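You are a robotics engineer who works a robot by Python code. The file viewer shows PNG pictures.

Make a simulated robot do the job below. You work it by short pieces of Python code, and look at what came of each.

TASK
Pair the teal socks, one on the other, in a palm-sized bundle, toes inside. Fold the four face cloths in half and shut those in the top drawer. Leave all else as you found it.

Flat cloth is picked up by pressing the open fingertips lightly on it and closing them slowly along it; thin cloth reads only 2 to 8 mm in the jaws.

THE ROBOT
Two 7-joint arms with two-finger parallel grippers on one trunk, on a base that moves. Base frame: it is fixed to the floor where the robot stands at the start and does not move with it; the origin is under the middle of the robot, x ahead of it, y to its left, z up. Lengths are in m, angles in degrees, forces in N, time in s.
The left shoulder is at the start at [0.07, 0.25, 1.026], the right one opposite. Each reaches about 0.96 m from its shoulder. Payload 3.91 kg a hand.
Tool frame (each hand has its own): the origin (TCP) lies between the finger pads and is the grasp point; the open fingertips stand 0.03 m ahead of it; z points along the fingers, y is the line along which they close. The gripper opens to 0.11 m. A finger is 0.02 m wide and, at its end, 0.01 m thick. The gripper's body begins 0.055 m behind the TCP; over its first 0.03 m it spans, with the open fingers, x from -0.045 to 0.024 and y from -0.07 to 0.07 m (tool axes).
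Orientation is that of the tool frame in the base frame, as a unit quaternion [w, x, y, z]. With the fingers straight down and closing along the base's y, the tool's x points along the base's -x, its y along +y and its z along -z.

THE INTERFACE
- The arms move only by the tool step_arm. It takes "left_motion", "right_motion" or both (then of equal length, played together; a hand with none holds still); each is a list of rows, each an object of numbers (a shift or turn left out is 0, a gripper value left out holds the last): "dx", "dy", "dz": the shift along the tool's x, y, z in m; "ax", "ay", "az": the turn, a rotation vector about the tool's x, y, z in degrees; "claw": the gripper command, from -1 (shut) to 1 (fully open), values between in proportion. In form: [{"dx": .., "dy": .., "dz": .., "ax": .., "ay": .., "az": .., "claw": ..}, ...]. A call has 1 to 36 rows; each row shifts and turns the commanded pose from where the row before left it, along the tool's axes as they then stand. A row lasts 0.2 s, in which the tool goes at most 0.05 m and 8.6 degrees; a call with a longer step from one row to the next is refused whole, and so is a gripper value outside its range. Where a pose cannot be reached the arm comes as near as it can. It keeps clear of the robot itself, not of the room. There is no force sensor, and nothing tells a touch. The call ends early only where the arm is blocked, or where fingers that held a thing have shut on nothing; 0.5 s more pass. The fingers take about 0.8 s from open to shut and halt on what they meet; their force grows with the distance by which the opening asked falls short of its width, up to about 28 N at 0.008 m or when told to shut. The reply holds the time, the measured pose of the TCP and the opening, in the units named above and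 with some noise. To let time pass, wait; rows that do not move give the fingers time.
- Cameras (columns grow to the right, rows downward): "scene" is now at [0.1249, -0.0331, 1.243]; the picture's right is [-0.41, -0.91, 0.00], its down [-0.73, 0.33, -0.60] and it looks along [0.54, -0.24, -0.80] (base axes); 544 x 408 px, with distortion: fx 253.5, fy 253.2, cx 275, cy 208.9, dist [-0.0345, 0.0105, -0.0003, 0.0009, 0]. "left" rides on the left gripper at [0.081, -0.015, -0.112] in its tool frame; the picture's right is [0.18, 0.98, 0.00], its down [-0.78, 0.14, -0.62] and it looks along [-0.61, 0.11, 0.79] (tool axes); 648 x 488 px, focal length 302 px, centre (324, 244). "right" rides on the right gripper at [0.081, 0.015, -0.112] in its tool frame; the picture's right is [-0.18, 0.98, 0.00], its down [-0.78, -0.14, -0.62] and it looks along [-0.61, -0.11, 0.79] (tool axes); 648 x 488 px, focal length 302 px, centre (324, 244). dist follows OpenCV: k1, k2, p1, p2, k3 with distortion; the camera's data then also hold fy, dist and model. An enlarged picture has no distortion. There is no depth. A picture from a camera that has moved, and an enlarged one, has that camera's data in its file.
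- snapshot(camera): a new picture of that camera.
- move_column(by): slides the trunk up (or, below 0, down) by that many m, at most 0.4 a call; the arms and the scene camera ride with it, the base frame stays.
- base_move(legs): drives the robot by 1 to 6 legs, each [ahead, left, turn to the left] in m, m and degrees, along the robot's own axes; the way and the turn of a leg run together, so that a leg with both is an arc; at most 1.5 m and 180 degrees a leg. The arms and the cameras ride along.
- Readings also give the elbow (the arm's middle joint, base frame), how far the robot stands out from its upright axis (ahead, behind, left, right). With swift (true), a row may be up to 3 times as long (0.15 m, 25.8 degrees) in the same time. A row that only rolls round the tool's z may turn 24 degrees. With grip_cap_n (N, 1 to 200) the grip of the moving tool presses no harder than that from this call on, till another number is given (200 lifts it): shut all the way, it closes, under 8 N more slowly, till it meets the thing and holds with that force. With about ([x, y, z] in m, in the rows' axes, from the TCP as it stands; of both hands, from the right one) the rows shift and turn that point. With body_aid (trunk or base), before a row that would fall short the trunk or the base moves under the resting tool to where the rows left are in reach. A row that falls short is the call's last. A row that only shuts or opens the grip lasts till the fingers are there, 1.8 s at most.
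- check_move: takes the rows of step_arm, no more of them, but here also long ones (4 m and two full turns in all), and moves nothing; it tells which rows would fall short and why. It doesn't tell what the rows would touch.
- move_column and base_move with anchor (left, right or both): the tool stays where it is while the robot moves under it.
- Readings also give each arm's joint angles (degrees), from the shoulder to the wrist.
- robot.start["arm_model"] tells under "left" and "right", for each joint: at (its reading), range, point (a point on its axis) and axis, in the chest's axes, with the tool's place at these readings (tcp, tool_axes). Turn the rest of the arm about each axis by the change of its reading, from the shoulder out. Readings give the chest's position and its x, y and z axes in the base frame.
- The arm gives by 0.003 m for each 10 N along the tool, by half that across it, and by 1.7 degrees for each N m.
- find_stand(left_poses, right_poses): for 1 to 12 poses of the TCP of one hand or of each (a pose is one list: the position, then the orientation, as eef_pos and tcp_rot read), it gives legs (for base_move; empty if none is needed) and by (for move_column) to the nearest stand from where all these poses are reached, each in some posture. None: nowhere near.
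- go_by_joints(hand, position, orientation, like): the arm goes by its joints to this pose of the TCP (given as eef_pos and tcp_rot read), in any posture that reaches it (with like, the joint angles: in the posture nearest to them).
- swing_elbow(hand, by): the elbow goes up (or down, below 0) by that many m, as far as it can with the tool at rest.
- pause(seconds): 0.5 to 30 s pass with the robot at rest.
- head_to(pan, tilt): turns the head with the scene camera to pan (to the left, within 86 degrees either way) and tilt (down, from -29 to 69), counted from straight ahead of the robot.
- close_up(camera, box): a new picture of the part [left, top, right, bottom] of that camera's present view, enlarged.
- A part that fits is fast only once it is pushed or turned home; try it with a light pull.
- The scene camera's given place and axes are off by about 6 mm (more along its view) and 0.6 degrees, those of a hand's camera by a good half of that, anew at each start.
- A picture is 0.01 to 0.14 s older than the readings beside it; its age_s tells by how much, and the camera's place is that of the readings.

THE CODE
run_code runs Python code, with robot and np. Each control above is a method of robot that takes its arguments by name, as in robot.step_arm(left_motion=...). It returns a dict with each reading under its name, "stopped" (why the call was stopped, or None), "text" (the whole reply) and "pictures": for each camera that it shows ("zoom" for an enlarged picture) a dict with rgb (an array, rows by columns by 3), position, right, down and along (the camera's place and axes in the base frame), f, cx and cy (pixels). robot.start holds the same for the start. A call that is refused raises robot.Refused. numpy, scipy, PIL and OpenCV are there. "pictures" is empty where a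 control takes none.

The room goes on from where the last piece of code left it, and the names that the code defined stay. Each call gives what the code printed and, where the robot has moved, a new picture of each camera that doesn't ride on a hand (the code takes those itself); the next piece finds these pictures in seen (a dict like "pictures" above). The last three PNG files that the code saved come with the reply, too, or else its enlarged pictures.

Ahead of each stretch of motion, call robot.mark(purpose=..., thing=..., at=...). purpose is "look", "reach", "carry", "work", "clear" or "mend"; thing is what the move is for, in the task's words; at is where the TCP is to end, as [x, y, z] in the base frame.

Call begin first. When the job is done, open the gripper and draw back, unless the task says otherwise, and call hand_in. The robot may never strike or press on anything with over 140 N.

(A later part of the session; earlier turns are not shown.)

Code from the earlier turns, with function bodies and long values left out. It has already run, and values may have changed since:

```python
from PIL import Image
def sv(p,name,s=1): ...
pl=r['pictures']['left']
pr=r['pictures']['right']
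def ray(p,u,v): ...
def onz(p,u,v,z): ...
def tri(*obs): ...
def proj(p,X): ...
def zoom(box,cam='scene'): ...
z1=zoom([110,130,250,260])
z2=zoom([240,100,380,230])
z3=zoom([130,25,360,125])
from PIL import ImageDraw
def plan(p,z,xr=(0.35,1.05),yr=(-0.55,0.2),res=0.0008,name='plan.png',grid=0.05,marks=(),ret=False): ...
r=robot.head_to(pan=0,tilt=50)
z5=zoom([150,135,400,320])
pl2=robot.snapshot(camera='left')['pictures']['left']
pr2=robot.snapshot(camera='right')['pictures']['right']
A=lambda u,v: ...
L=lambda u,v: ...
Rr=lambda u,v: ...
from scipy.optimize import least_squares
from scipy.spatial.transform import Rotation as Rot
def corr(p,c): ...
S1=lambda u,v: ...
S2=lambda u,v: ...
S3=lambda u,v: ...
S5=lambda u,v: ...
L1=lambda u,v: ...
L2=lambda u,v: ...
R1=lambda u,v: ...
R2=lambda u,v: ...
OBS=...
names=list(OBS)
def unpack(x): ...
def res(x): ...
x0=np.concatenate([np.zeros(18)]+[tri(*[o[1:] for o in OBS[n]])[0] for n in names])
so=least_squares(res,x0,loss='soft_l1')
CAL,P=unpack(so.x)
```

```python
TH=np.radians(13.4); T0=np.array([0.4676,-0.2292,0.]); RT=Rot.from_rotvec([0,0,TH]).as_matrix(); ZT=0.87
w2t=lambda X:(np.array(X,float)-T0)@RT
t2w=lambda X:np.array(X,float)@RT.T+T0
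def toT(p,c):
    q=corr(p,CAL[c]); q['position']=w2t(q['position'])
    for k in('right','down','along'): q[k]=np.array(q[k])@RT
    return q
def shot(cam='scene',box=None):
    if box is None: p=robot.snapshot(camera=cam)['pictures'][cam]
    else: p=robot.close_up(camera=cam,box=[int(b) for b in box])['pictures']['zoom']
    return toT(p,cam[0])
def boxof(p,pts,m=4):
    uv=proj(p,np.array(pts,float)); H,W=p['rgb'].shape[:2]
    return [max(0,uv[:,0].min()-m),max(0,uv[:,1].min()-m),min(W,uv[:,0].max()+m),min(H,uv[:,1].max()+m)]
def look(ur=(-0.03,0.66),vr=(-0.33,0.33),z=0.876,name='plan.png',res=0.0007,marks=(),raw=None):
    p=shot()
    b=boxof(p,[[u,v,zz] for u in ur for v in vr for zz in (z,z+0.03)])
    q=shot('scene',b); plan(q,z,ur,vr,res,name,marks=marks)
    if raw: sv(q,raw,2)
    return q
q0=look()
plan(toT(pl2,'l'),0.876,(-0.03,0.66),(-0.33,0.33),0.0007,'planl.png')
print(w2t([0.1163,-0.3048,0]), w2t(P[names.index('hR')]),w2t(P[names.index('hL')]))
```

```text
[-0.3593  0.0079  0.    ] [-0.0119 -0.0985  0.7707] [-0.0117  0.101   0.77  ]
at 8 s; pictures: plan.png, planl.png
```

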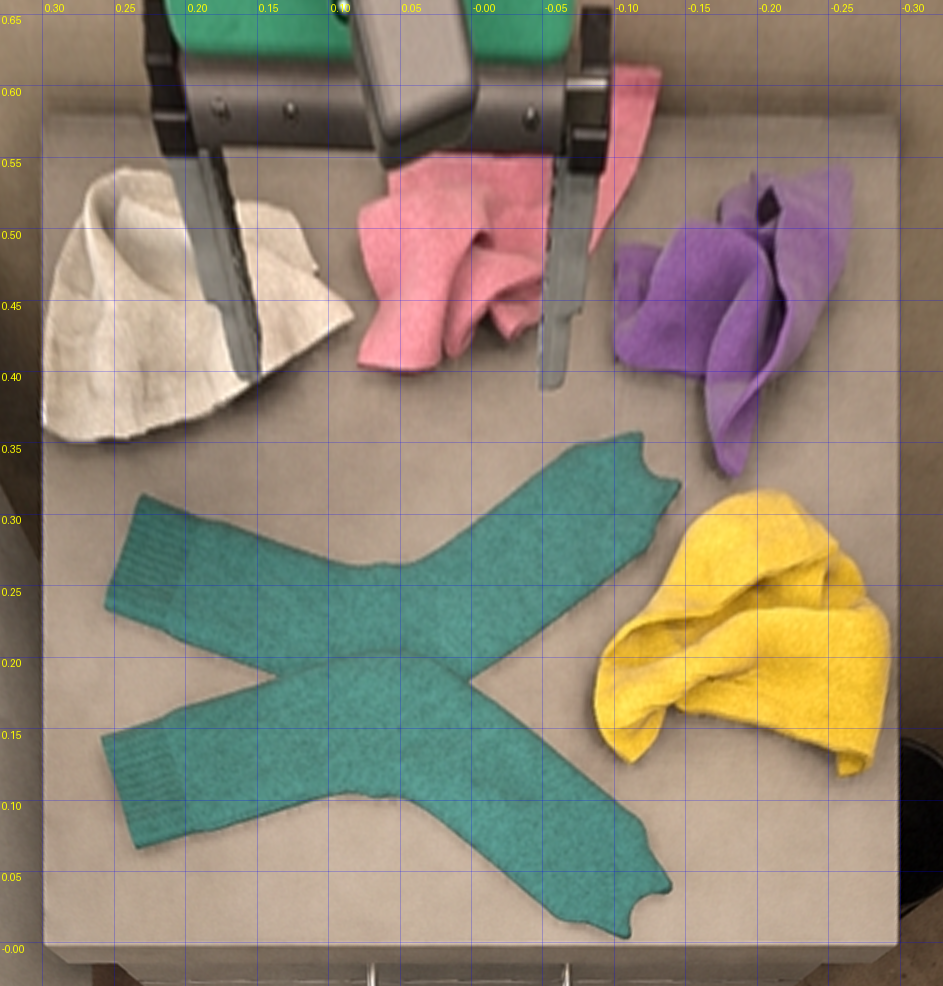

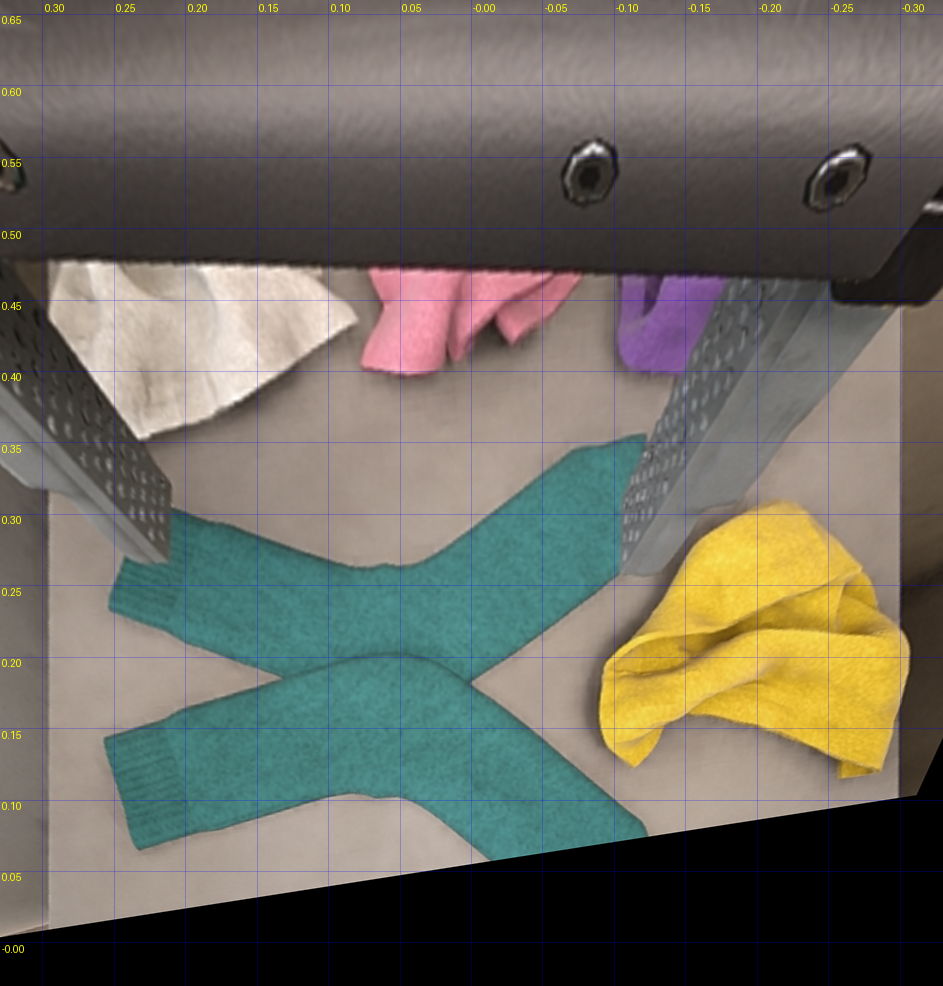

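```python
from scipy.interpolate import PchipInterpolator
from scipy.spatial.transform import Slerp
R0=np.diag([-1.,1,-1])
def ori(yaw=0,tu=0,tv=0):
    """fingers down, yawed; then tips leaned toward +u by tu and toward +v by tv (deg)"""
    return Rot.from_rotvec(np.radians([tv,-tu,0])).as_matrix()@Rot.from_rotvec([0,0,np.radians(yaw)]).as_matrix()@R0
def q2R(q): return Rot.from_quat([q[1],q[2],q[3],q[0]]).as_matrix()
def R2q(M): x,y,z,w=Rot.from_matrix(M).as_quat(); return [w,x,y,z]
TIP=0.03
def meas(r,h):
    Rm=RT.T@q2R(r[h+'_tcp_rot']); return w2t(r[h+'_eef_pos'])+Rm[:,2]*TIP,Rm
LAST=r
CMD={h:[*meas(r,h),0.11] for h in('left','right')}   # fingertip point, rotation, gap
def sync(r=None,hands=('left','right')):
    r=r or LAST
    for h in hands: CMD[h][0],CMD[h][1]=meas(r,h)
def show(r):
    for h in('left','right'):
        p,Rm=meas(r,h)
        print(h,'tip',p,'err',p-CMD[h][0],'rot err %.1f'%np.degrees(Rot.from_matrix(Rm.T@CMD[h][1]).magnitude()),'gap',r[h+'_finger_gap'],'J',r[h+'_joint angles'],'elb',np.round(w2t(r[h+'_elbow']),2))
    print('t',r['t'],'stopped',r['stopped'],'chest z',r['chest position'][2])
def W(p=None,R=None,g=None,n=None): return dict(p=None if p is None else np.array(p,float),R=R,g=g,n=n)
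def build(paths,v=0.04,w=7.0):
    K=max(len(x) for x in paths.values()); full={}
    for h,wp in paths.items():
        cur=list(CMD[h]); L=[tuple(cur)]
        for k in range(K):
            x=wp[k] if k<len(wp) and wp[k] else W()
            cur=[cur[0] if x['p'] is None else x['p'],cur[1] if x['R'] is None else x['R'],cur[2] if x['g'] is None else x['g']]; L.append(tuple(cur))
        full[h]=L
    ns=[]
    for k in range(K):
        n=1
        for h,L in full.items():
            a,b=L[k],L[k+1]
            n=max(n,np.linalg.norm((b[0]-b[1][:,2]*TIP)-(a[0]-a[1][:,2]*TIP))/v,np.degrees(Rot.from_matrix(a[1].T@b[1]).magnitude())/w)
            if k<len(paths[h]) and paths[h][k] and paths[h][k]['n']: n=max(n,paths[h][k]['n'])
        ns.append(int(np.ceil(n-1e-6)))
    for it in range(60):
        t=np.concatenate([[0],np.cumsum(ns)]); tt=np.arange(t[-1]+1); out={}; bad=None; poses={}
        for h,L in full.items():
            Pp=PchipInterpolator(t,np.array([x[0] for x in L]))(tt)
            Rs=Slerp(t,Rot.from_matrix(np.array([x[1] for x in L])))(tt).as_matrix()
            G=np.interp(tt,t,[x[2] for x in L]); tcp=Pp-Rs[:,:,2]*TIP; rows=[]
            for i in range(1,len(tt)):
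                d=Rs[i-1].T@(tcp[i]-tcp[i-1]); a=np.degrees(Rot.from_matrix(Rs[i-1].T@Rs[i]).as_rotvec())
                if np.linalg.norm(d)>0.0492 or np.linalg.norm(a)>8.5: bad=np.searchsorted(t,i)-1
                rows.append(dict(dx=float(d[0]),dy=float(d[1]),dz=float(d[2]),ax=float(a[0]),ay=float(a[1]),az=float(a[2]),claw=float(np.clip(G[i]/0.055-1,-1,1))))
            out[h]=rows; poses[h]=[(Pp[i],Rs[i],G[i]) for i in range(1,len(tt))]
        if bad is None: return out,poses
        ns[bad]+=1
def chk(left=None,right=None,v=0.04,w=7.0):
    paths={h:x for h,x in(('left',left),('right',right)) if x}
    rows,poses=build(paths,v,w); n=len(next(iter(rows.values())))
    if n>36:
        k=int(np.ceil(n/36)); rows={}
        for h in poses:
            S=[tuple(CMD[h])]+poses[h][(n-1)%k::k]; rr=[]
            for a,b in zip(S[:-1],S[1:]):
                d=a[1].T@((b[0]-b[1][:,2]*TIP)-(a[0]-a[1][:,2]*TIP)); an=np.degrees(Rot.from_matrix(a[1].T@b[1]).as_rotvec())
                rr.append(dict(zip(('dx','dy','dz','ax','ay','az'),map(float,[*d,*an]))))
            rows[h]=rr
    x=robot.check_move(**{h+'_motion':rows[h] for h in rows}); print(n,'rows:',x['text']); return x
def go(left=None,right=None,v=0.04,w=7.0,quiet=False,**kw):
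    global LAST
    paths={h:x for h,x in(('left',left),('right',right)) if x}
    rows,poses=build(paths,v,w); n=len(next(iter(rows.values())))
    for i in range(0,n,36):
        r=robot.step_arm(**{h+'_motion':rows[h][i:i+36] for h in rows},**kw); LAST=r
        for h in rows: CMD[h]=list(poses[h][min(n,i+36)-1])
        if r['stopped']:
            print('STOPPED',r['text']); show(r); sync(r,list(rows)); return r
    if not quiet: show(r)
    return r
def mark(purpose,thing,tip): robot.mark(purpose=purpose,thing=thing,at=[float(x) for x in t2w(np.array(tip)+[0,0,TIP])])
print(CMD)
gL=np.array([0.097,0.205]); gR=np.array([0.033,-0.078])
chk(left=[W([*gL,0.93],ori(-76),0.045),W([*gL,0.87]),W([0.19,0.2,1.02],ori(-90)),W([0.29,0.2,0.9],ori(-108,-20))],
    right=[W([*gR,0.93],ori(65),0.045),W([*gR,0.87]),W([0.19,-0.07,1.05],ori(90)),W([0.34,-0.085,0.9],ori(115,-20))])
```

```text
{'left': [array([0.1391, 0.031 , 1.1348]), array([[-0.9996,  0.0276, -0.002 ],
       [ 0.0276,  0.9996,  0.0003],
       [ 0.002 ,  0.0002, -1.    ]]), 0.11], 'right': [array([ 0.0427, -0.3653,  1.1142]), array([[-0.9998,  0.0174, -0.0022],
       [ 0.0174,  0.9998, -0.0017],
       [ 0.0022, -0.0018, -1.    ]]), 0.11]}
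28 rows: right hand would fall short: row 17, 18, 19, 20, 21, 22, 23, 24, 25, 26, 27, 28 (row 17: joint 7 at its end (1 is at the shoulder); short by 0.004 m and 0.0 degrees; another posture of the arm reaches the last pose; with body_aid the robot looks for a place from which the rows are in reach)
at 8 s; pictures: scene
```

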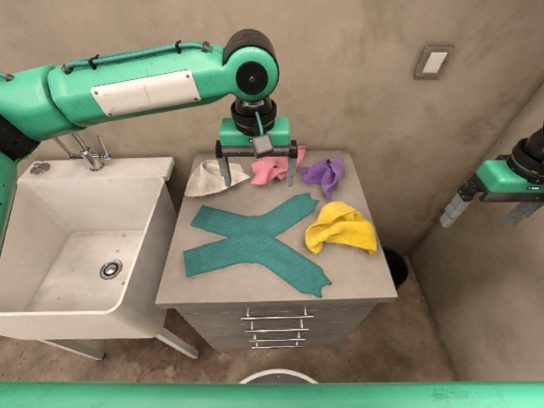

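```python
chk(left=[W([*gL,0.93],ori(-76),0.045),W([*gL,0.87]),W([0.19,0.2,1.02],ori(-90)),W([0.29,0.2,0.9],ori(-108,-20))],
    right=[W([*gR,0.93],ori(-115),0.045),W([*gR,0.87]),W([0.19,-0.07,1.05],ori(-90)),W([0.34,-0.085,0.9],ori(-65,-20))])
q1=look((-0.02,0.38),(-0.18,0.28),res=0.00045)
```

```text
34 rows: every row is in reach
at 8 s; pictures: scene, plan.png
```

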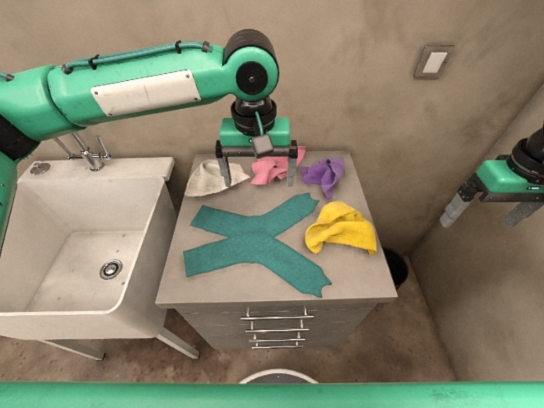

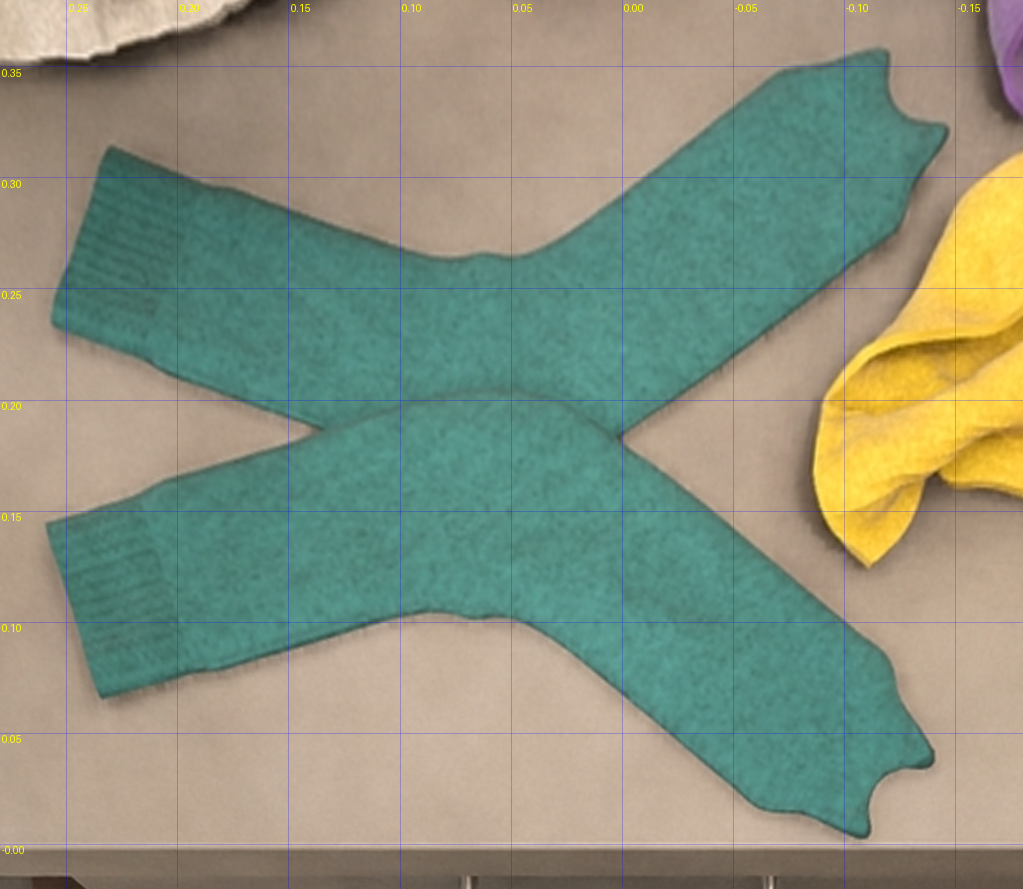

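```python
gL=np.array([0.096,0.208]); gR=np.array([0.034,-0.083])
RL=ori(-76,4,1); RR=ori(-112,4,-1.5)
mark('reach','front teal sock',[*gL,0.87])
r=go(left=[W([*gL,0.96],RL,0.045),W([*gL,0.91],n=3)],right=[W([*gR,0.96],RR,0.045),W([*gR,0.91])])
a=shot('left'); b=shot('right'); sv(a,'l.png',1.5); sv(b,'r.png',1.5)
```

```text
left tip [0.0953 0.2085 0.9106] err [-0.0007  0.0005  0.0006] rot err 0.2 gap 0.045 J [75.0, 52.7, -97.8, 125.5, 66.4, -79.5, 1.7] elb [-0.02  0.55  1.2 ]
right tip [ 0.0332 -0.0822  0.9103] err [-0.0008  0.0008  0.0003] rot err 0.1 gap 0.045 J [70.0, 31.6, -95.3, 126.9, -117.2, 89.7, 27.2] elb [ 0.03 -0.45  1.15]
t 12.6 stopped None chest z 1.2744
at 13 s; pictures: scene, l.png, r.png
```

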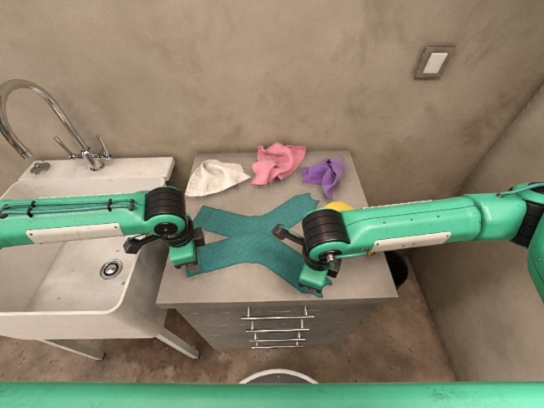

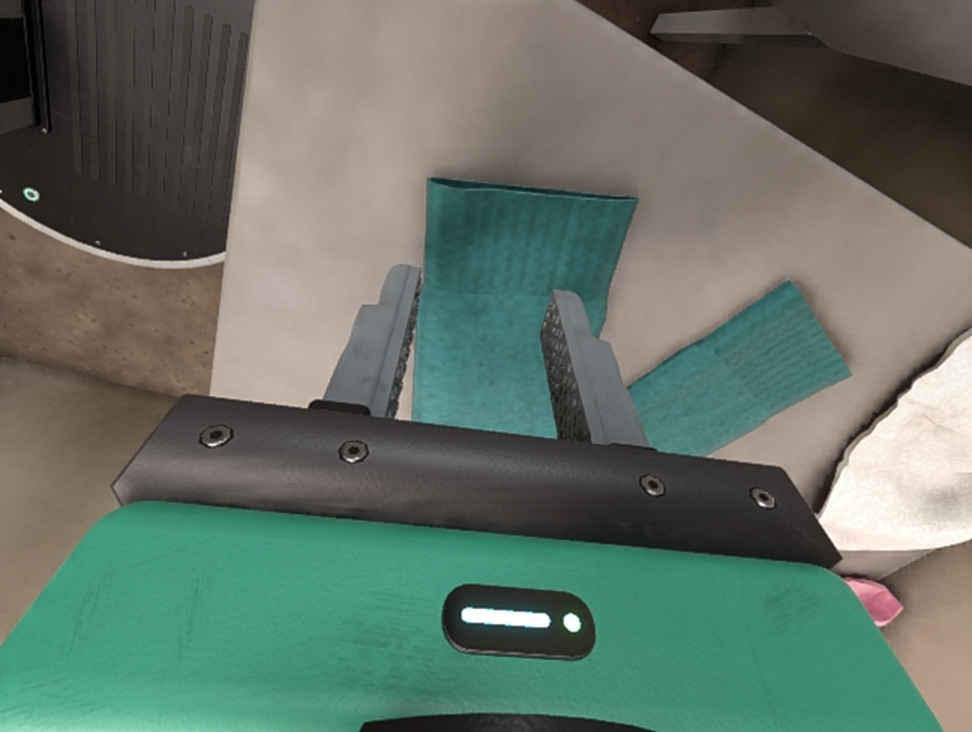

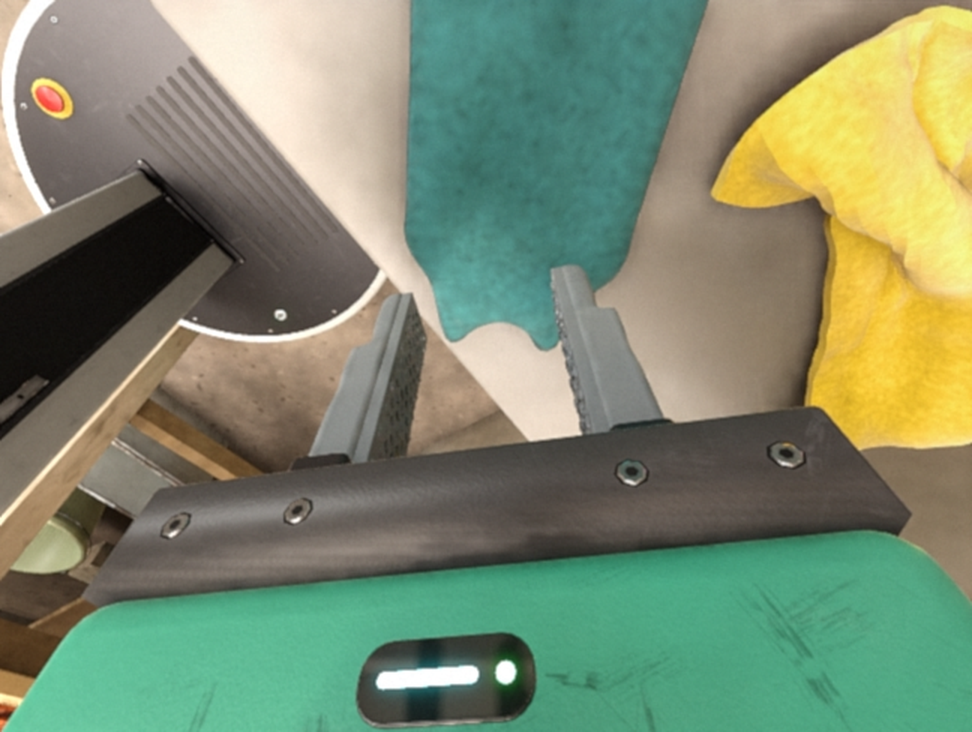

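```python
l2=toT(pl2,'l'); r2=toT(pr2,'r')
print(tri((a,428/1.5,178/1.5),(l2,764/1.5,77/1.5)), tri((a,638/1.5,199/1.5),(l2,742/1.5,187/1.5)), tri((a,791/1.5,281/1.5),(l2,692/1.5,282/1.5)))
print(tri((b,548/1.5,351/1.5),(r2,809/1.5,64/1.5)))
for z in (0.872,0.876): print(z,np.linalg.norm(onz(a,428/1.5,178/1.5,z)-onz(a,638/1.5,199/1.5,z)))
def fingers(tip,Rm,g):
    out=[]
    for s_ in(-1,1):
        for x in(-0.01,0.01):
            for y in(g/2,g/2+0.01): out.append(np.array(tip)+Rm[:,0]*x+Rm[:,1]*y*s_)
    return out
plan(a,0.875,(0.03,0.2),(0.12,0.29),0.0003,'pl.png',grid=0.02,marks=fingers([*gL,0.87],RL,0.045))
plan(b,0.875,(-0.03,0.14),(-0.16,0.01),0.0003,'pr.png',grid=0.02,marks=fingers([*gR,0.87],RR,0.045))
def cat(names,out,axis=1):
    ims=[np.array(Image.open(n).convert('RGB')) for n in names]; o=1-axis; m=max(i.shape[o] for i in ims)
    ims=[np.pad(i,[(0,m-i.shape[0]) if o==0 else (0,0),(0,m-i.shape[1]) if o==1 else (0,0),(0,0)]) for i in ims]
    Image.fromarray(np.concatenate(ims,axis)).save(out)
    import os
    for n in names: os.remove(n)
cat(['pl.png','pr.png'],'both.png')
```

```text
(array([0.0658, 0.2311, 0.8826]), [0.0005925140742243736, 0.0005925140742243568]) (array([0.1425, 0.2552, 0.8818]), [0.000598046122928325, 0.0005980461229283558]) (array([0.2342, 0.2526, 0.8791]), [0.0003746990748948416, 0.0003746990748949091])
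(array([ 0.0342, -0.1394,  0.8762]), [0.003987190044028801, 0.003987190044028799])
0.872 0.08510786690320825
0.876 0.08322890791239711
at 13 s; pictures: both.png
```

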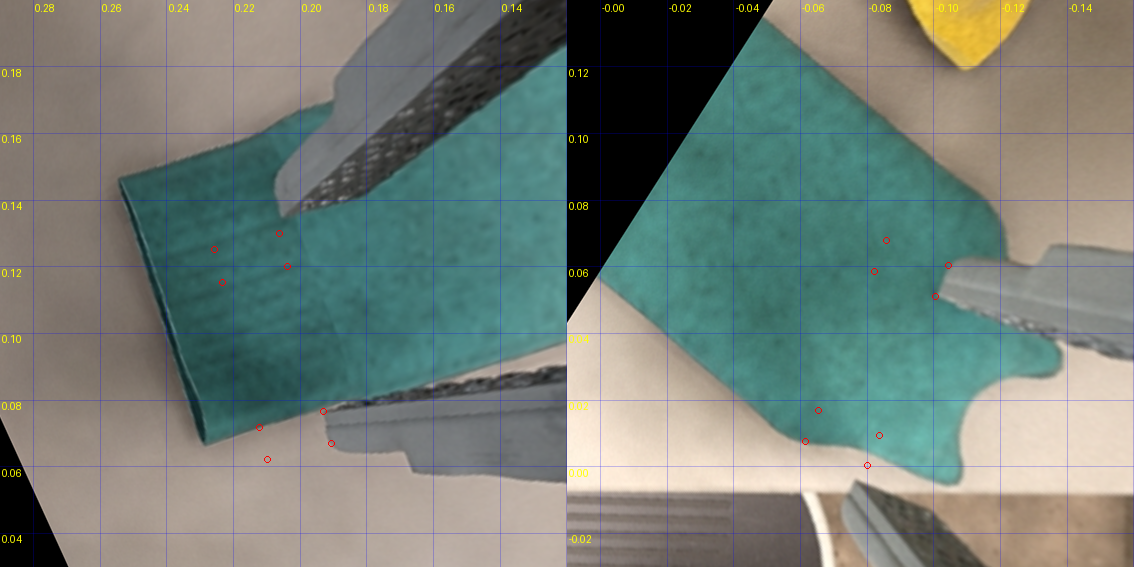

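```python
def overlay(p,pts,name,s=2,col=(255,0,0)):
    I=Image.fromarray(p['rgb']).resize((int(p['rgb'].shape[1]*s),int(p['rgb'].shape[0]*s)),Image.LANCZOS); d=ImageDraw.Draw(I)
    for u,v in (proj(p,np.array(pts))+0.5)*s: d.ellipse([u-2,v-2,u+2,v+2],fill=col)
    I.save(name)
for h in('left','right'):
    zz=shot(h,[240,150,420,285]); tip,Rm=meas(LAST,h)
    overlay(zz,fingers(tip,Rm,0.045),h+'.png',1.5)
```

```text
at 13 s; pictures: left.png, right.png
```

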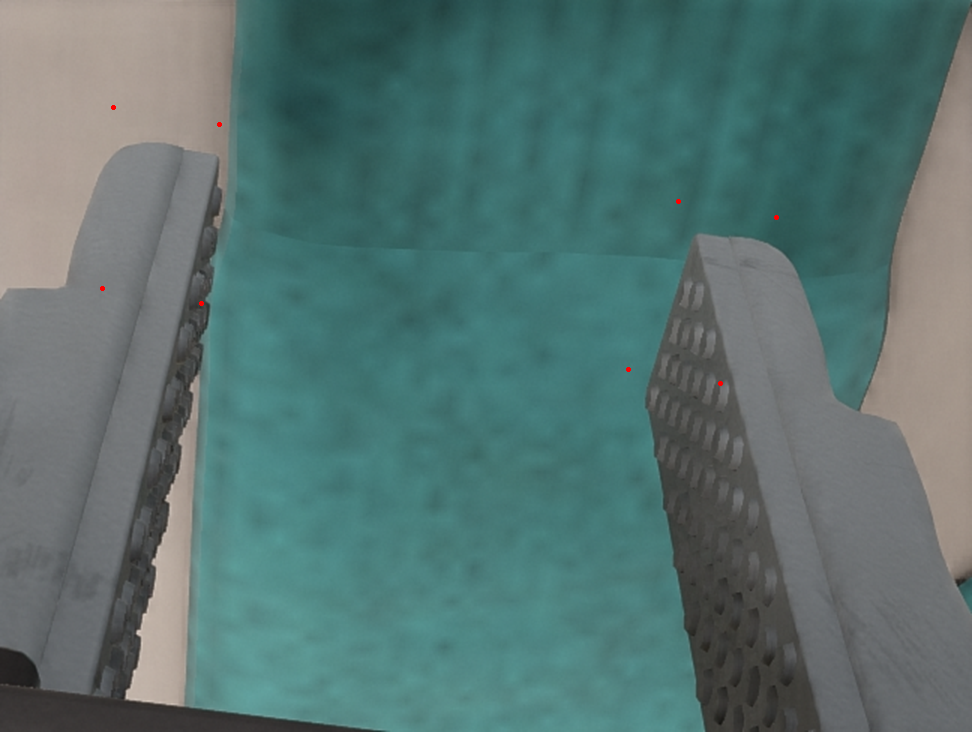

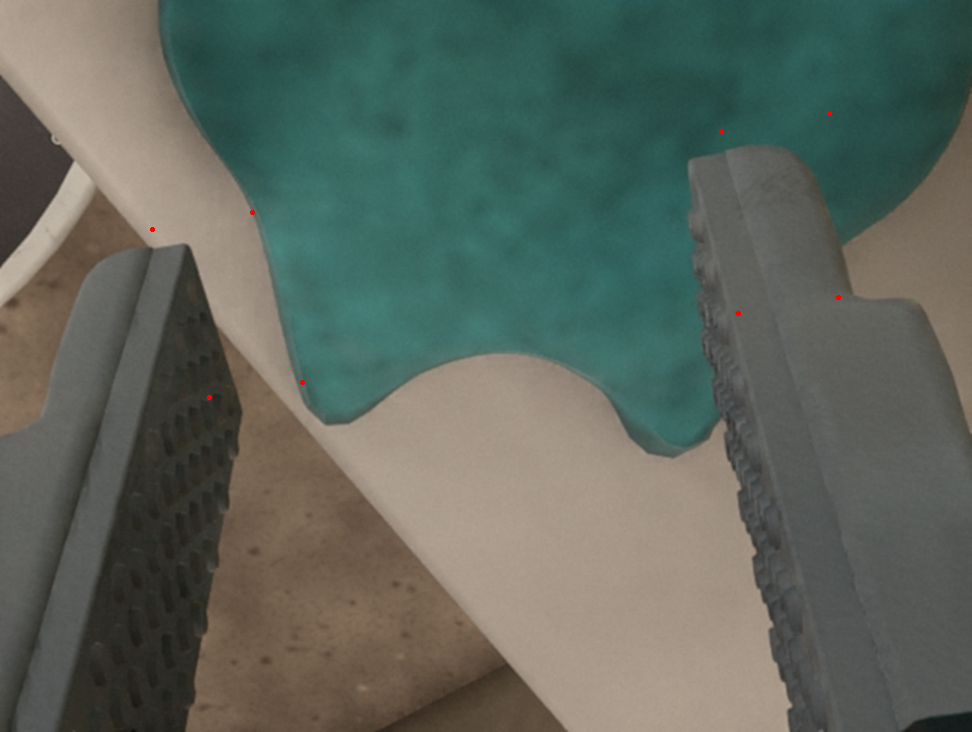

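```python
zl=robot.close_up(camera='left',box=[240,150,420,285])['pictures']['zoom']; zr=robot.close_up(camera='right',box=[240,150,420,285])['pictures']['zoom']
pl3=robot.snapshot(camera='left')['pictures']['left']; pr3=robot.snapshot(camera='right')['pictures']['right']
L3=lambda u,v:('l',pl3,u/1.5,v/1.5); R3=lambda u,v:('r',pr3,u/1.5,v/1.5)
OBS['cuffAf'].append(L3(428,178)); OBS['cuffAb'].append(L3(638,199)); OBS['cuffBf'].append(L3(791,281)); OBS['toe'].append(R3(548,351)); OBS['yel'].append(R3(712,194))
OBS['cuffBb']=[S5(234,311),L3(851,374)]; OBS['toe2']=[S5(745,711),R3(452,342),S2(588,215)]
names=list(OBS)
def fpt(h,x,sy):
    Rm=q2R(LAST[h+'_tcp_rot']); return np.array(LAST[h+'_eef_pos'])+Rm@np.array([x,sy*(0.0225+0.0008),0.03])
FIN=[('l',zl,fpt('left',.01,-1),218,155),('l',zl,fpt('left',.01,1),698,235),('l',zl,fpt('left',-.01,1),646,400),
     ('r',zr,fpt('right',.01,-1),187,244),('r',zr,fpt('right',-.01,-1),242,412),('r',zr,fpt('right',.01,1),690,159)]
views=[pl,pl2,pr,pr2,pl3,pr3]; vid={id(p):i for i,p in enumerate(views)}
def res2(x):
    C,P_=unpack(x[18:]); off=x[:18].reshape(6,3); out=[]
    for i,n in enumerate(names):
        for c,p,u,v in OBS[n]:
            o=off[vid[id(p)]] if id(p) in vid else 0
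            out+=list((proj(corr(p,C[c]),P_[i]-o)[0]-[u,v])/p['f']/0.003)
    for c,p,X,u,v in FIN: out+=list((proj(corr(p,C[c]),X)[0]-[u/1.5,v/1.5])/p['f']/0.004)
    out+=list(C['s'][:3]/0.005)+list(C['s'][3:]/np.radians(0.5))+list(off.ravel()/0.0025)
    for c in 'lr': out+=list(C[c][:3]/0.003)+list(C[c][3:]/np.radians(0.35))
    return np.array(out)
x0=np.concatenate([np.zeros(36)]+[tri(*[o[1:] for o in OBS[n]])[0] for n in names])
so=least_squares(res2,x0,loss='soft_l1'); CAL,P=unpack(so.x[18:])
print(so.x[:18].reshape(6,3)@RT)
for c in CAL: print(c,CAL[c][:3],np.degrees(CAL[c][3:]))
for n,p in zip(names,P): print(n,w2t(p))
print(np.sqrt(np.mean(so.fun**2)))
a=toT(pl3,'l'); b=toT(pr3,'r')
plan(a,0.875,(0.03,0.2),(0.12,0.29),0.0003,'pl.png',grid=0.02,marks=fingers([*gL,0.87],RL,0.045))
plan(b,0.875,(-0.03,0.14),(-0.16,0.01),0.0003,'pr.png',grid=0.02,marks=fingers([*gR,0.87],RR,0.045))
cat(['pl.png','pr.png'],'both.png')
```

```text
[[ 0.001   0.0008  0.002 ]
 [ 0.0012  0.0028 -0.0006]
 [ 0.     -0.0023 -0.0001]
 [-0.0003 -0.0013  0.0004]
 [-0.001   0.0014 -0.0001]
 [ 0.0008 -0.0014 -0.0003]]
s [-0.0045 -0.0001  0.0063] [-0.2823 -0.4053  0.2532]
l [-0.0001 -0.0006 -0.0003] [-0.1889  0.3763  0.1134]
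r [-0.0001 -0.0015  0.0071] [-0.0284 -0.14    0.4547]
cuffAf [0.0641 0.2336 0.8777]
cuffAb [0.1415 0.2579 0.8768]
cuffBf [0.2333 0.2553 0.8743]
crR [0.1803 0.0024 0.8763]
crL [0.1843 0.136  0.8743]
corner [-0.0006 -0.2964  0.8705]
toe [ 0.0368 -0.1386  0.8754]
white [0.4293 0.0822 0.8795]
yel [ 0.1217 -0.1079  0.8801]
cornerL [-0.0009  0.2997  0.8721]
hR [-0.0124 -0.096   0.7688]
hL [-0.0113  0.1018  0.7672]
pink [0.3985 0.08   0.8781]
cuffBb [0.3064 0.2279 0.8795]
toe2 [ 0.0029 -0.1083  0.8753]
0.45733635265007766
at 13 s; pictures: both.png
```

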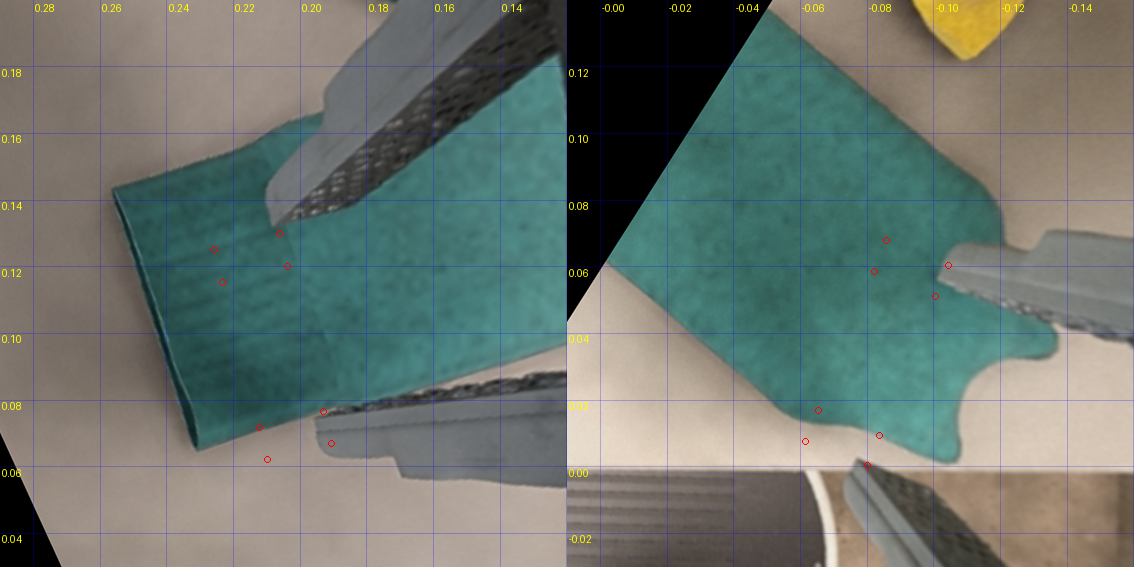

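```python
gL=np.array([0.0945,0.208]); gR=np.array([0.032,-0.083])
r=go(left=[W([*gL,0.882],n=2),W([*gL,0.871],n=3)],right=[W([*gR,0.882]),W([*gR,0.871])])
def hz(box=[200,110,460,305],name='hands.png'):
    o=[]
    for h in('left','right'):
        zz=shot(h,box); sv(zz,h+'.png',1); o.append(zz)
    cat(['left.png','right.png'],name); return o
_=hz()
```

```text
left tip [0.093  0.2078 0.876 ] err [-0.0015 -0.0002  0.005 ] rot err 0.3 gap 0.0448 J [71.4, 51.7, -99.2, 123.0, 62.6, -76.7, 1.6] elb [-0.03  0.55  1.19]
right tip [ 0.0315 -0.082   0.8768] err [-0.0005  0.001   0.0058] rot err 0.5 gap 0.0446 J [66.9, 31.6, -97.5, 124.6, -121.5, 86.8, 26.2] elb [ 0.02 -0.45  1.13]
t 13.8 stopped None chest z 1.2751
at 14 s; pictures: scene, hands.png
```

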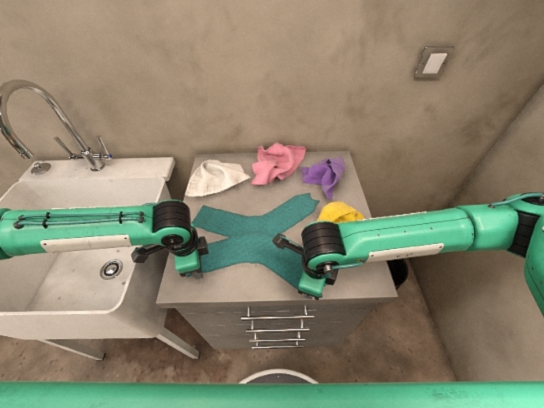

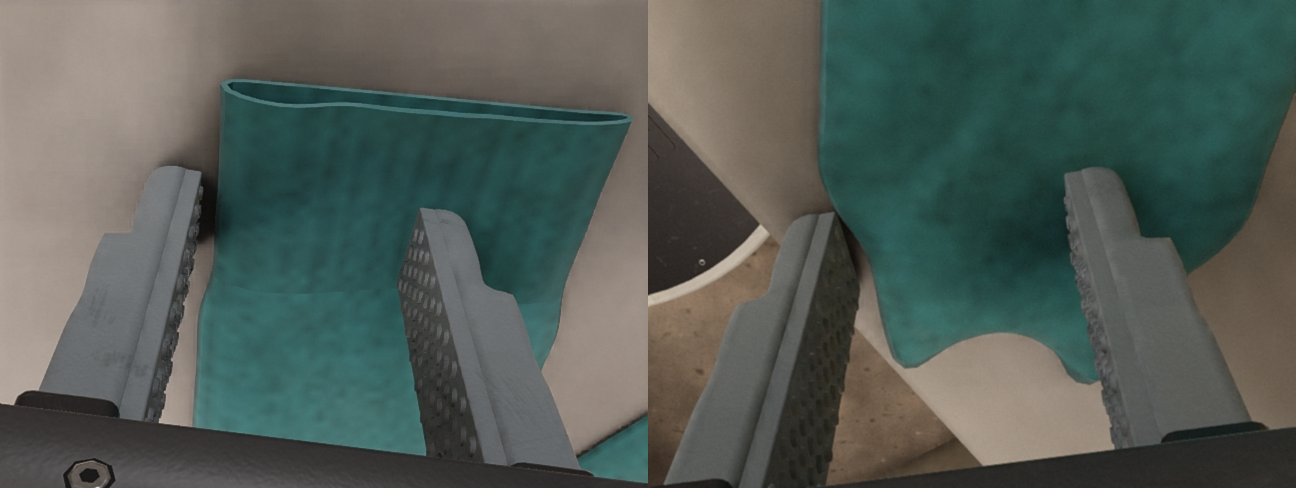

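```python
mark('work','front teal sock',[*gL,0.874])
r=go(left=[W([*gL,0.8735],g=0.04,n=1),W([*gL,0.8725],g=0.02,n=4)],right=[W([*gR,0.874],g=0.04),W([*gR,0.873],g=0.02)])
_=hz()
```

```text
left tip [0.0934 0.2077 0.8752] err [-0.0011 -0.0003  0.0027] rot err 0.3 gap 0.0198 J [71.3, 51.7, -99.2, 123.2, 62.3, -76.8, 1.6] elb [-0.03  0.55  1.19]
right tip [ 0.0314 -0.082   0.8764] err [-0.0006  0.001   0.0034] rot err 0.1 gap 0.019 J [66.9, 31.2, -97.6, 124.5, -121.4, 87.5, 26.4] elb [ 0.02 -0.44  1.13]
t 15.5 stopped None chest z 1.2746
at 16 s; pictures: scene, hands.png
```

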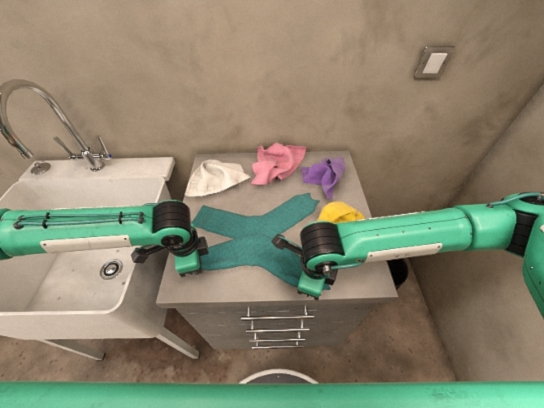

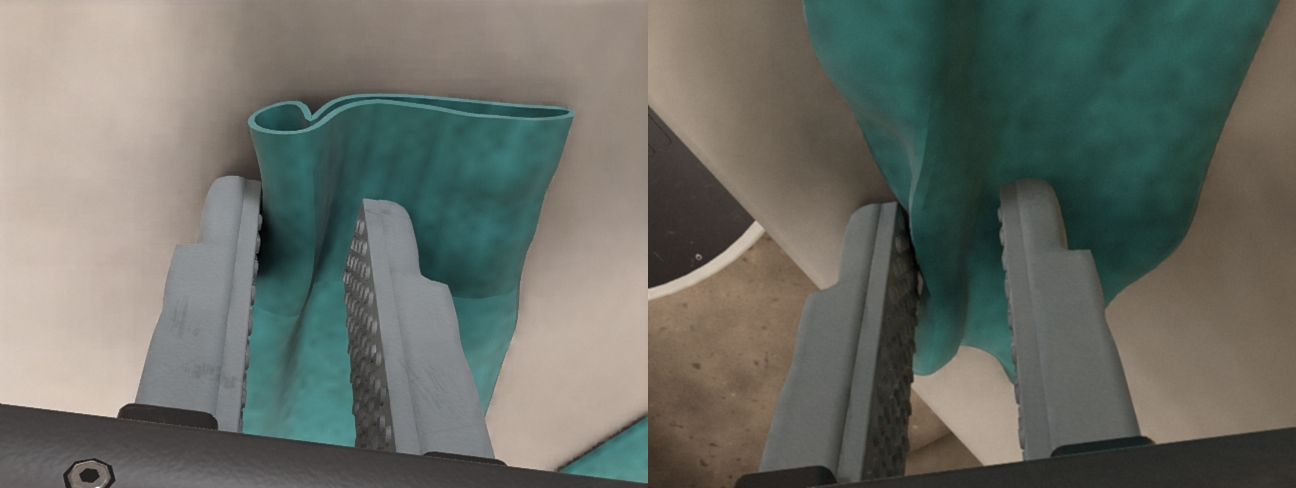

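```python
r=go(left=[W([*gL,0.873],g=0.0,n=3),W(n=2)],right=[W([*gR,0.874],g=0.0),W()])
if min(r['left_finger_gap'],r['right_finger_gap'])>0.001:
    mark('carry','front teal sock',[0.16,0.21,1.0])
    r=go(left=[W([0.10,0.207,0.93],n=3),W([0.16,0.207,1.005],ori(-90),n=5)],right=[W([0.055,-0.084,0.96]),W([0.16,-0.088,1.055],ori(-90))])
    _=hz([0,0,648,488])
    sv(shot('scene',[150,135,400,320]),'z.png',1.5)
```

```text
left tip [0.0945 0.208  0.8755] err [-0.      0.      0.0025] rot err 0.3 gap 0.0035 J [71.4, 51.8, -99.1, 123.1, 62.5, -76.7, 1.4] elb [-0.03  0.55  1.19]
right tip [ 0.032  -0.082   0.8764] err [-0.      0.001   0.0024] rot err 0.2 gap 0.0036 J [67.0, 31.2, -97.7, 124.6, -121.7, 87.6, 26.5] elb [ 0.02 -0.44  1.13]
t 17.3 stopped None chest z 1.2745
left tip [0.1596 0.2079 1.0049] err [-0.0004  0.0009 -0.0001] rot err 0.1 gap 0.0035 J [85.5, 50.1, -91.9, 116.1, 84.8, -86.5, -22.2] elb [-0.    0.54  1.25]
right tip [ 0.1594 -0.0873  1.056 ] err [-0.0006  0.0007  0.001 ] rot err 0.2 gap 0.0035 J [84.6, 30.6, -83.0, 109.6, -93.2, 95.7, -12.9] elb [ 0.05 -0.44  1.24]
t 19.9 stopped None chest z 1.2739
at 21 s; pictures: scene, hands.png, z.png
```

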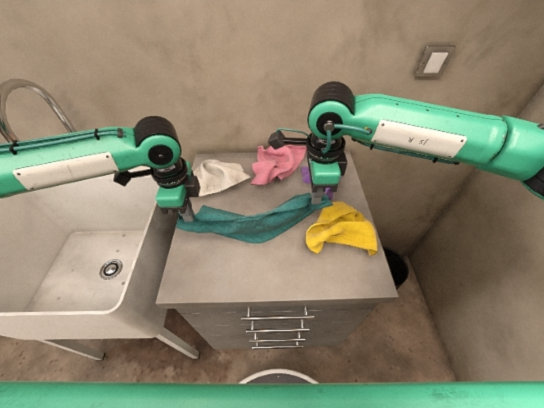

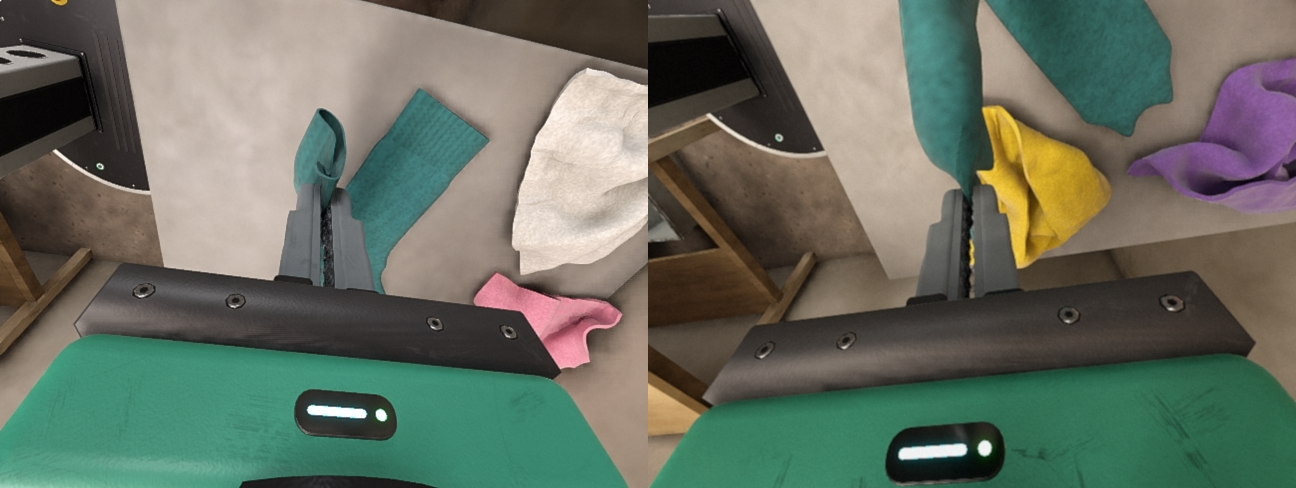

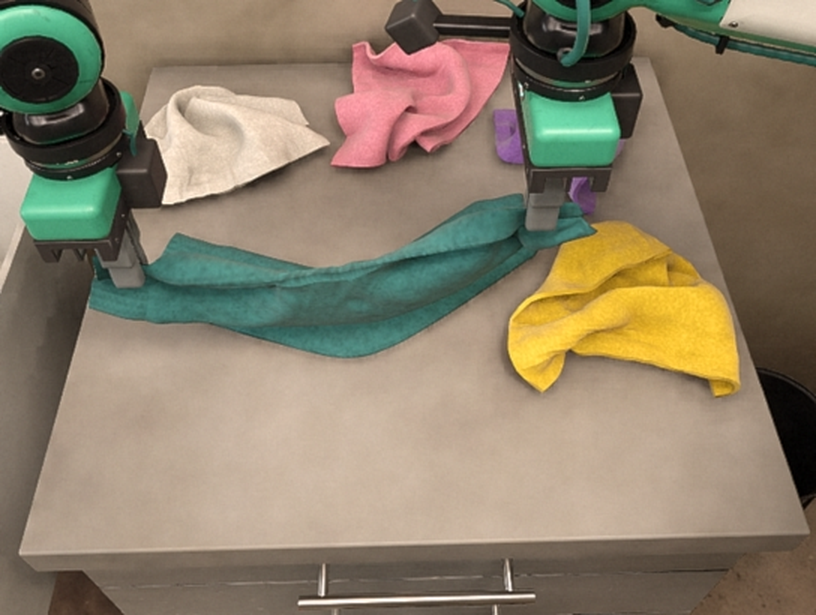

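```python
zs=shot('scene',[170,170,345,265]); sv(zs,'z.png',2)
zr_=shot('right',[150,0,450,225]); sv(zr_,'zr.png',1.3)
zl_=shot('left',[230,60,450,225]); sv(zl_,'zl.png',1.3)
# view on the vertical plane u=0.16
for (u,v) in [(300,290),(340,327),(360,355)]:
    pass
```

```text
at 21 s; pictures: z.png, zr.png, zl.png
```

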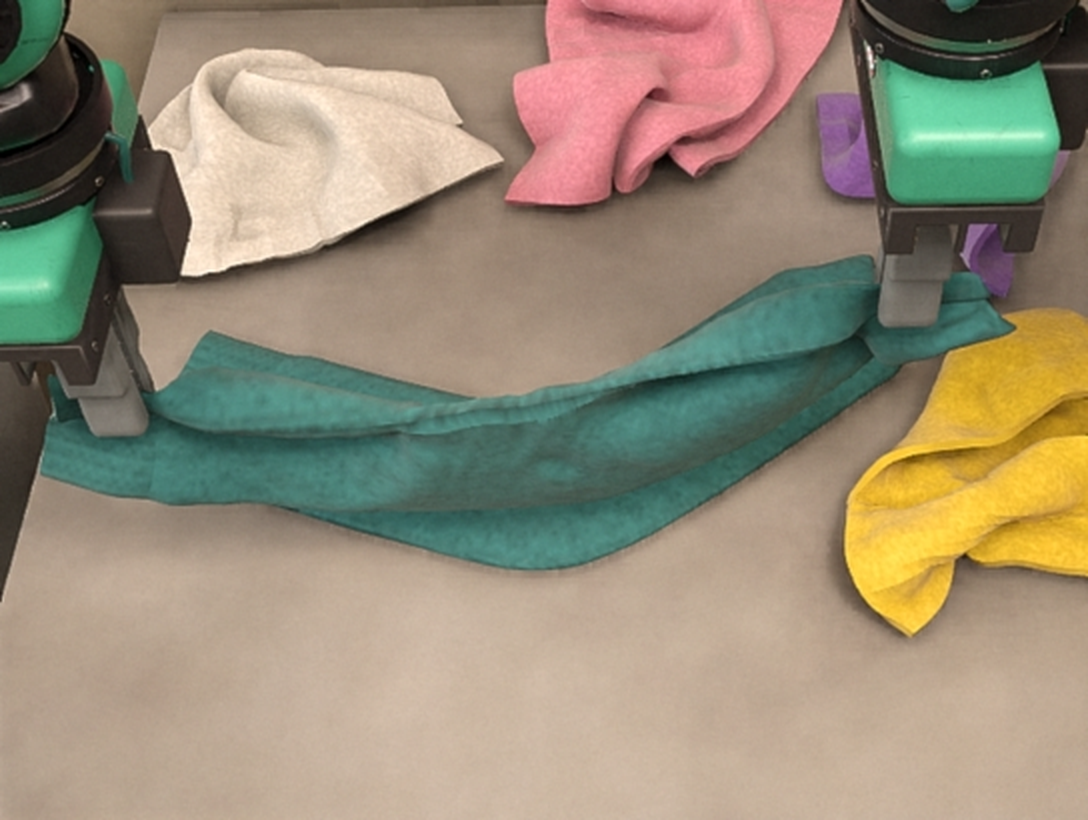

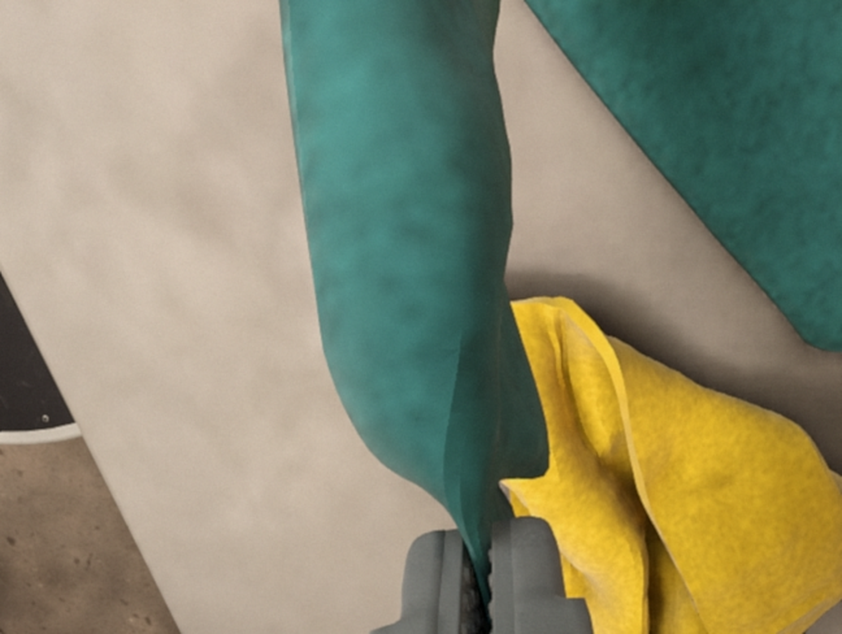

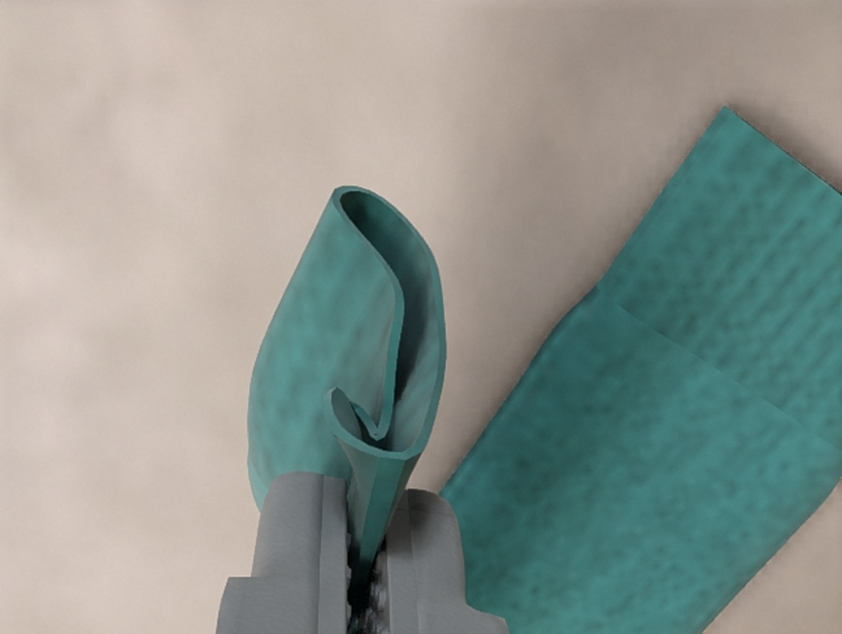

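```python
def onu(p,x,y,u):
    o,d=ray(p,x,y); return o+d*(u-o[0])/d[0]
for (x,y) in [(42,473),(150,499),(300,508),(400,512),(500,510),(600,497),(700,460),(800,400),(400,435),(600,385)]:
    print(x,y,onu(zs,x/2,y/2,0.155))
LP=[W([0.172,0.208,0.955],ori(-95,-5),n=3),W([0.225,0.21,0.912],ori(-102,-17),n=4),W([0.268,0.21,0.892],ori(-107,-25),n=4)]
RP=[W([0.19,-0.088,1.0],ori(-85,-5)),W([0.265,-0.091,0.935],ori(-75,-17)),W([0.322,-0.094,0.892],ori(-68,-25))]
_=chk(LP,RP)
```

```text
42 473 [0.155  0.2519 0.9709]
150 499 [0.155  0.2133 0.9505]
300 508 [0.155  0.1526 0.9412]
400 512 [0.155  0.1111 0.9364]
500 510 [0.155  0.0687 0.9361]
600 497 [0.155  0.0259 0.944 ]
700 460 [ 0.155  -0.0158  0.969 ]
800 400 [ 0.155  -0.0543  1.0076]
400 435 [0.155  0.1038 0.991 ]
600 385 [0.155  0.0233 1.02  ]
11 rows: every row is in reach
at 21 s; pictures: scene
```

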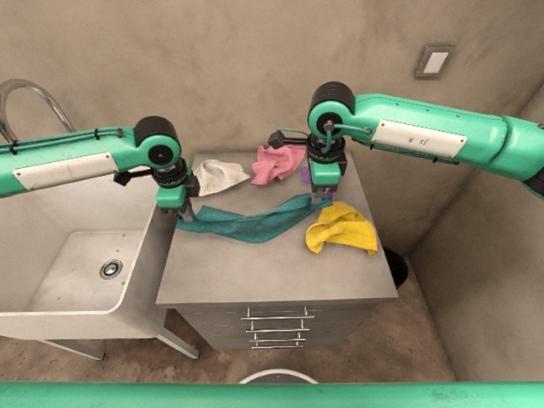

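```python
LP=[W([0.172,0.208,0.948],ori(-93,-4),n=3),W([0.215,0.21,0.922],ori(-100,-14),n=3),W([0.252,0.21,0.90],ori(-105,-22),n=3),W([0.266,0.21,0.892],ori(-107,-25),n=2)]
RP=[W([0.185,-0.088,1.0],ori(-86,-4)),W([0.255,-0.09,0.965],ori(-78,-11)),W([0.308,-0.093,0.92],ori(-71,-16)),W([0.322,-0.094,0.893],ori(-68,-18))]
mark('carry','front teal sock',[0.266,0.21,0.892])
r=go(LP,RP)
_=hz([0,0,648,488])
zs=shot('scene',[170,170,345,265]); sv(zs,'z.png',1.7)
```

```text
left tip [0.2648 0.2104 0.8913] err [-0.0012  0.0004 -0.0007] rot err 0.3 gap 0.0034 J [76.8, 30.2, -94.6, 68.2, 99.2, -94.2, -67.8] elb [0.07 0.43 1.19]
right tip [ 0.3217 -0.093   0.8935] err [-0.0003  0.001   0.0005] rot err 0.1 gap 0.0035 J [75.2, 9.8, -87.8, 49.2, -89.9, 94.3, -74.1] elb [ 0.09 -0.3   1.17]
t 24.0 stopped None chest z 1.2731
at 24 s; pictures: scene, hands.png, z.png
```

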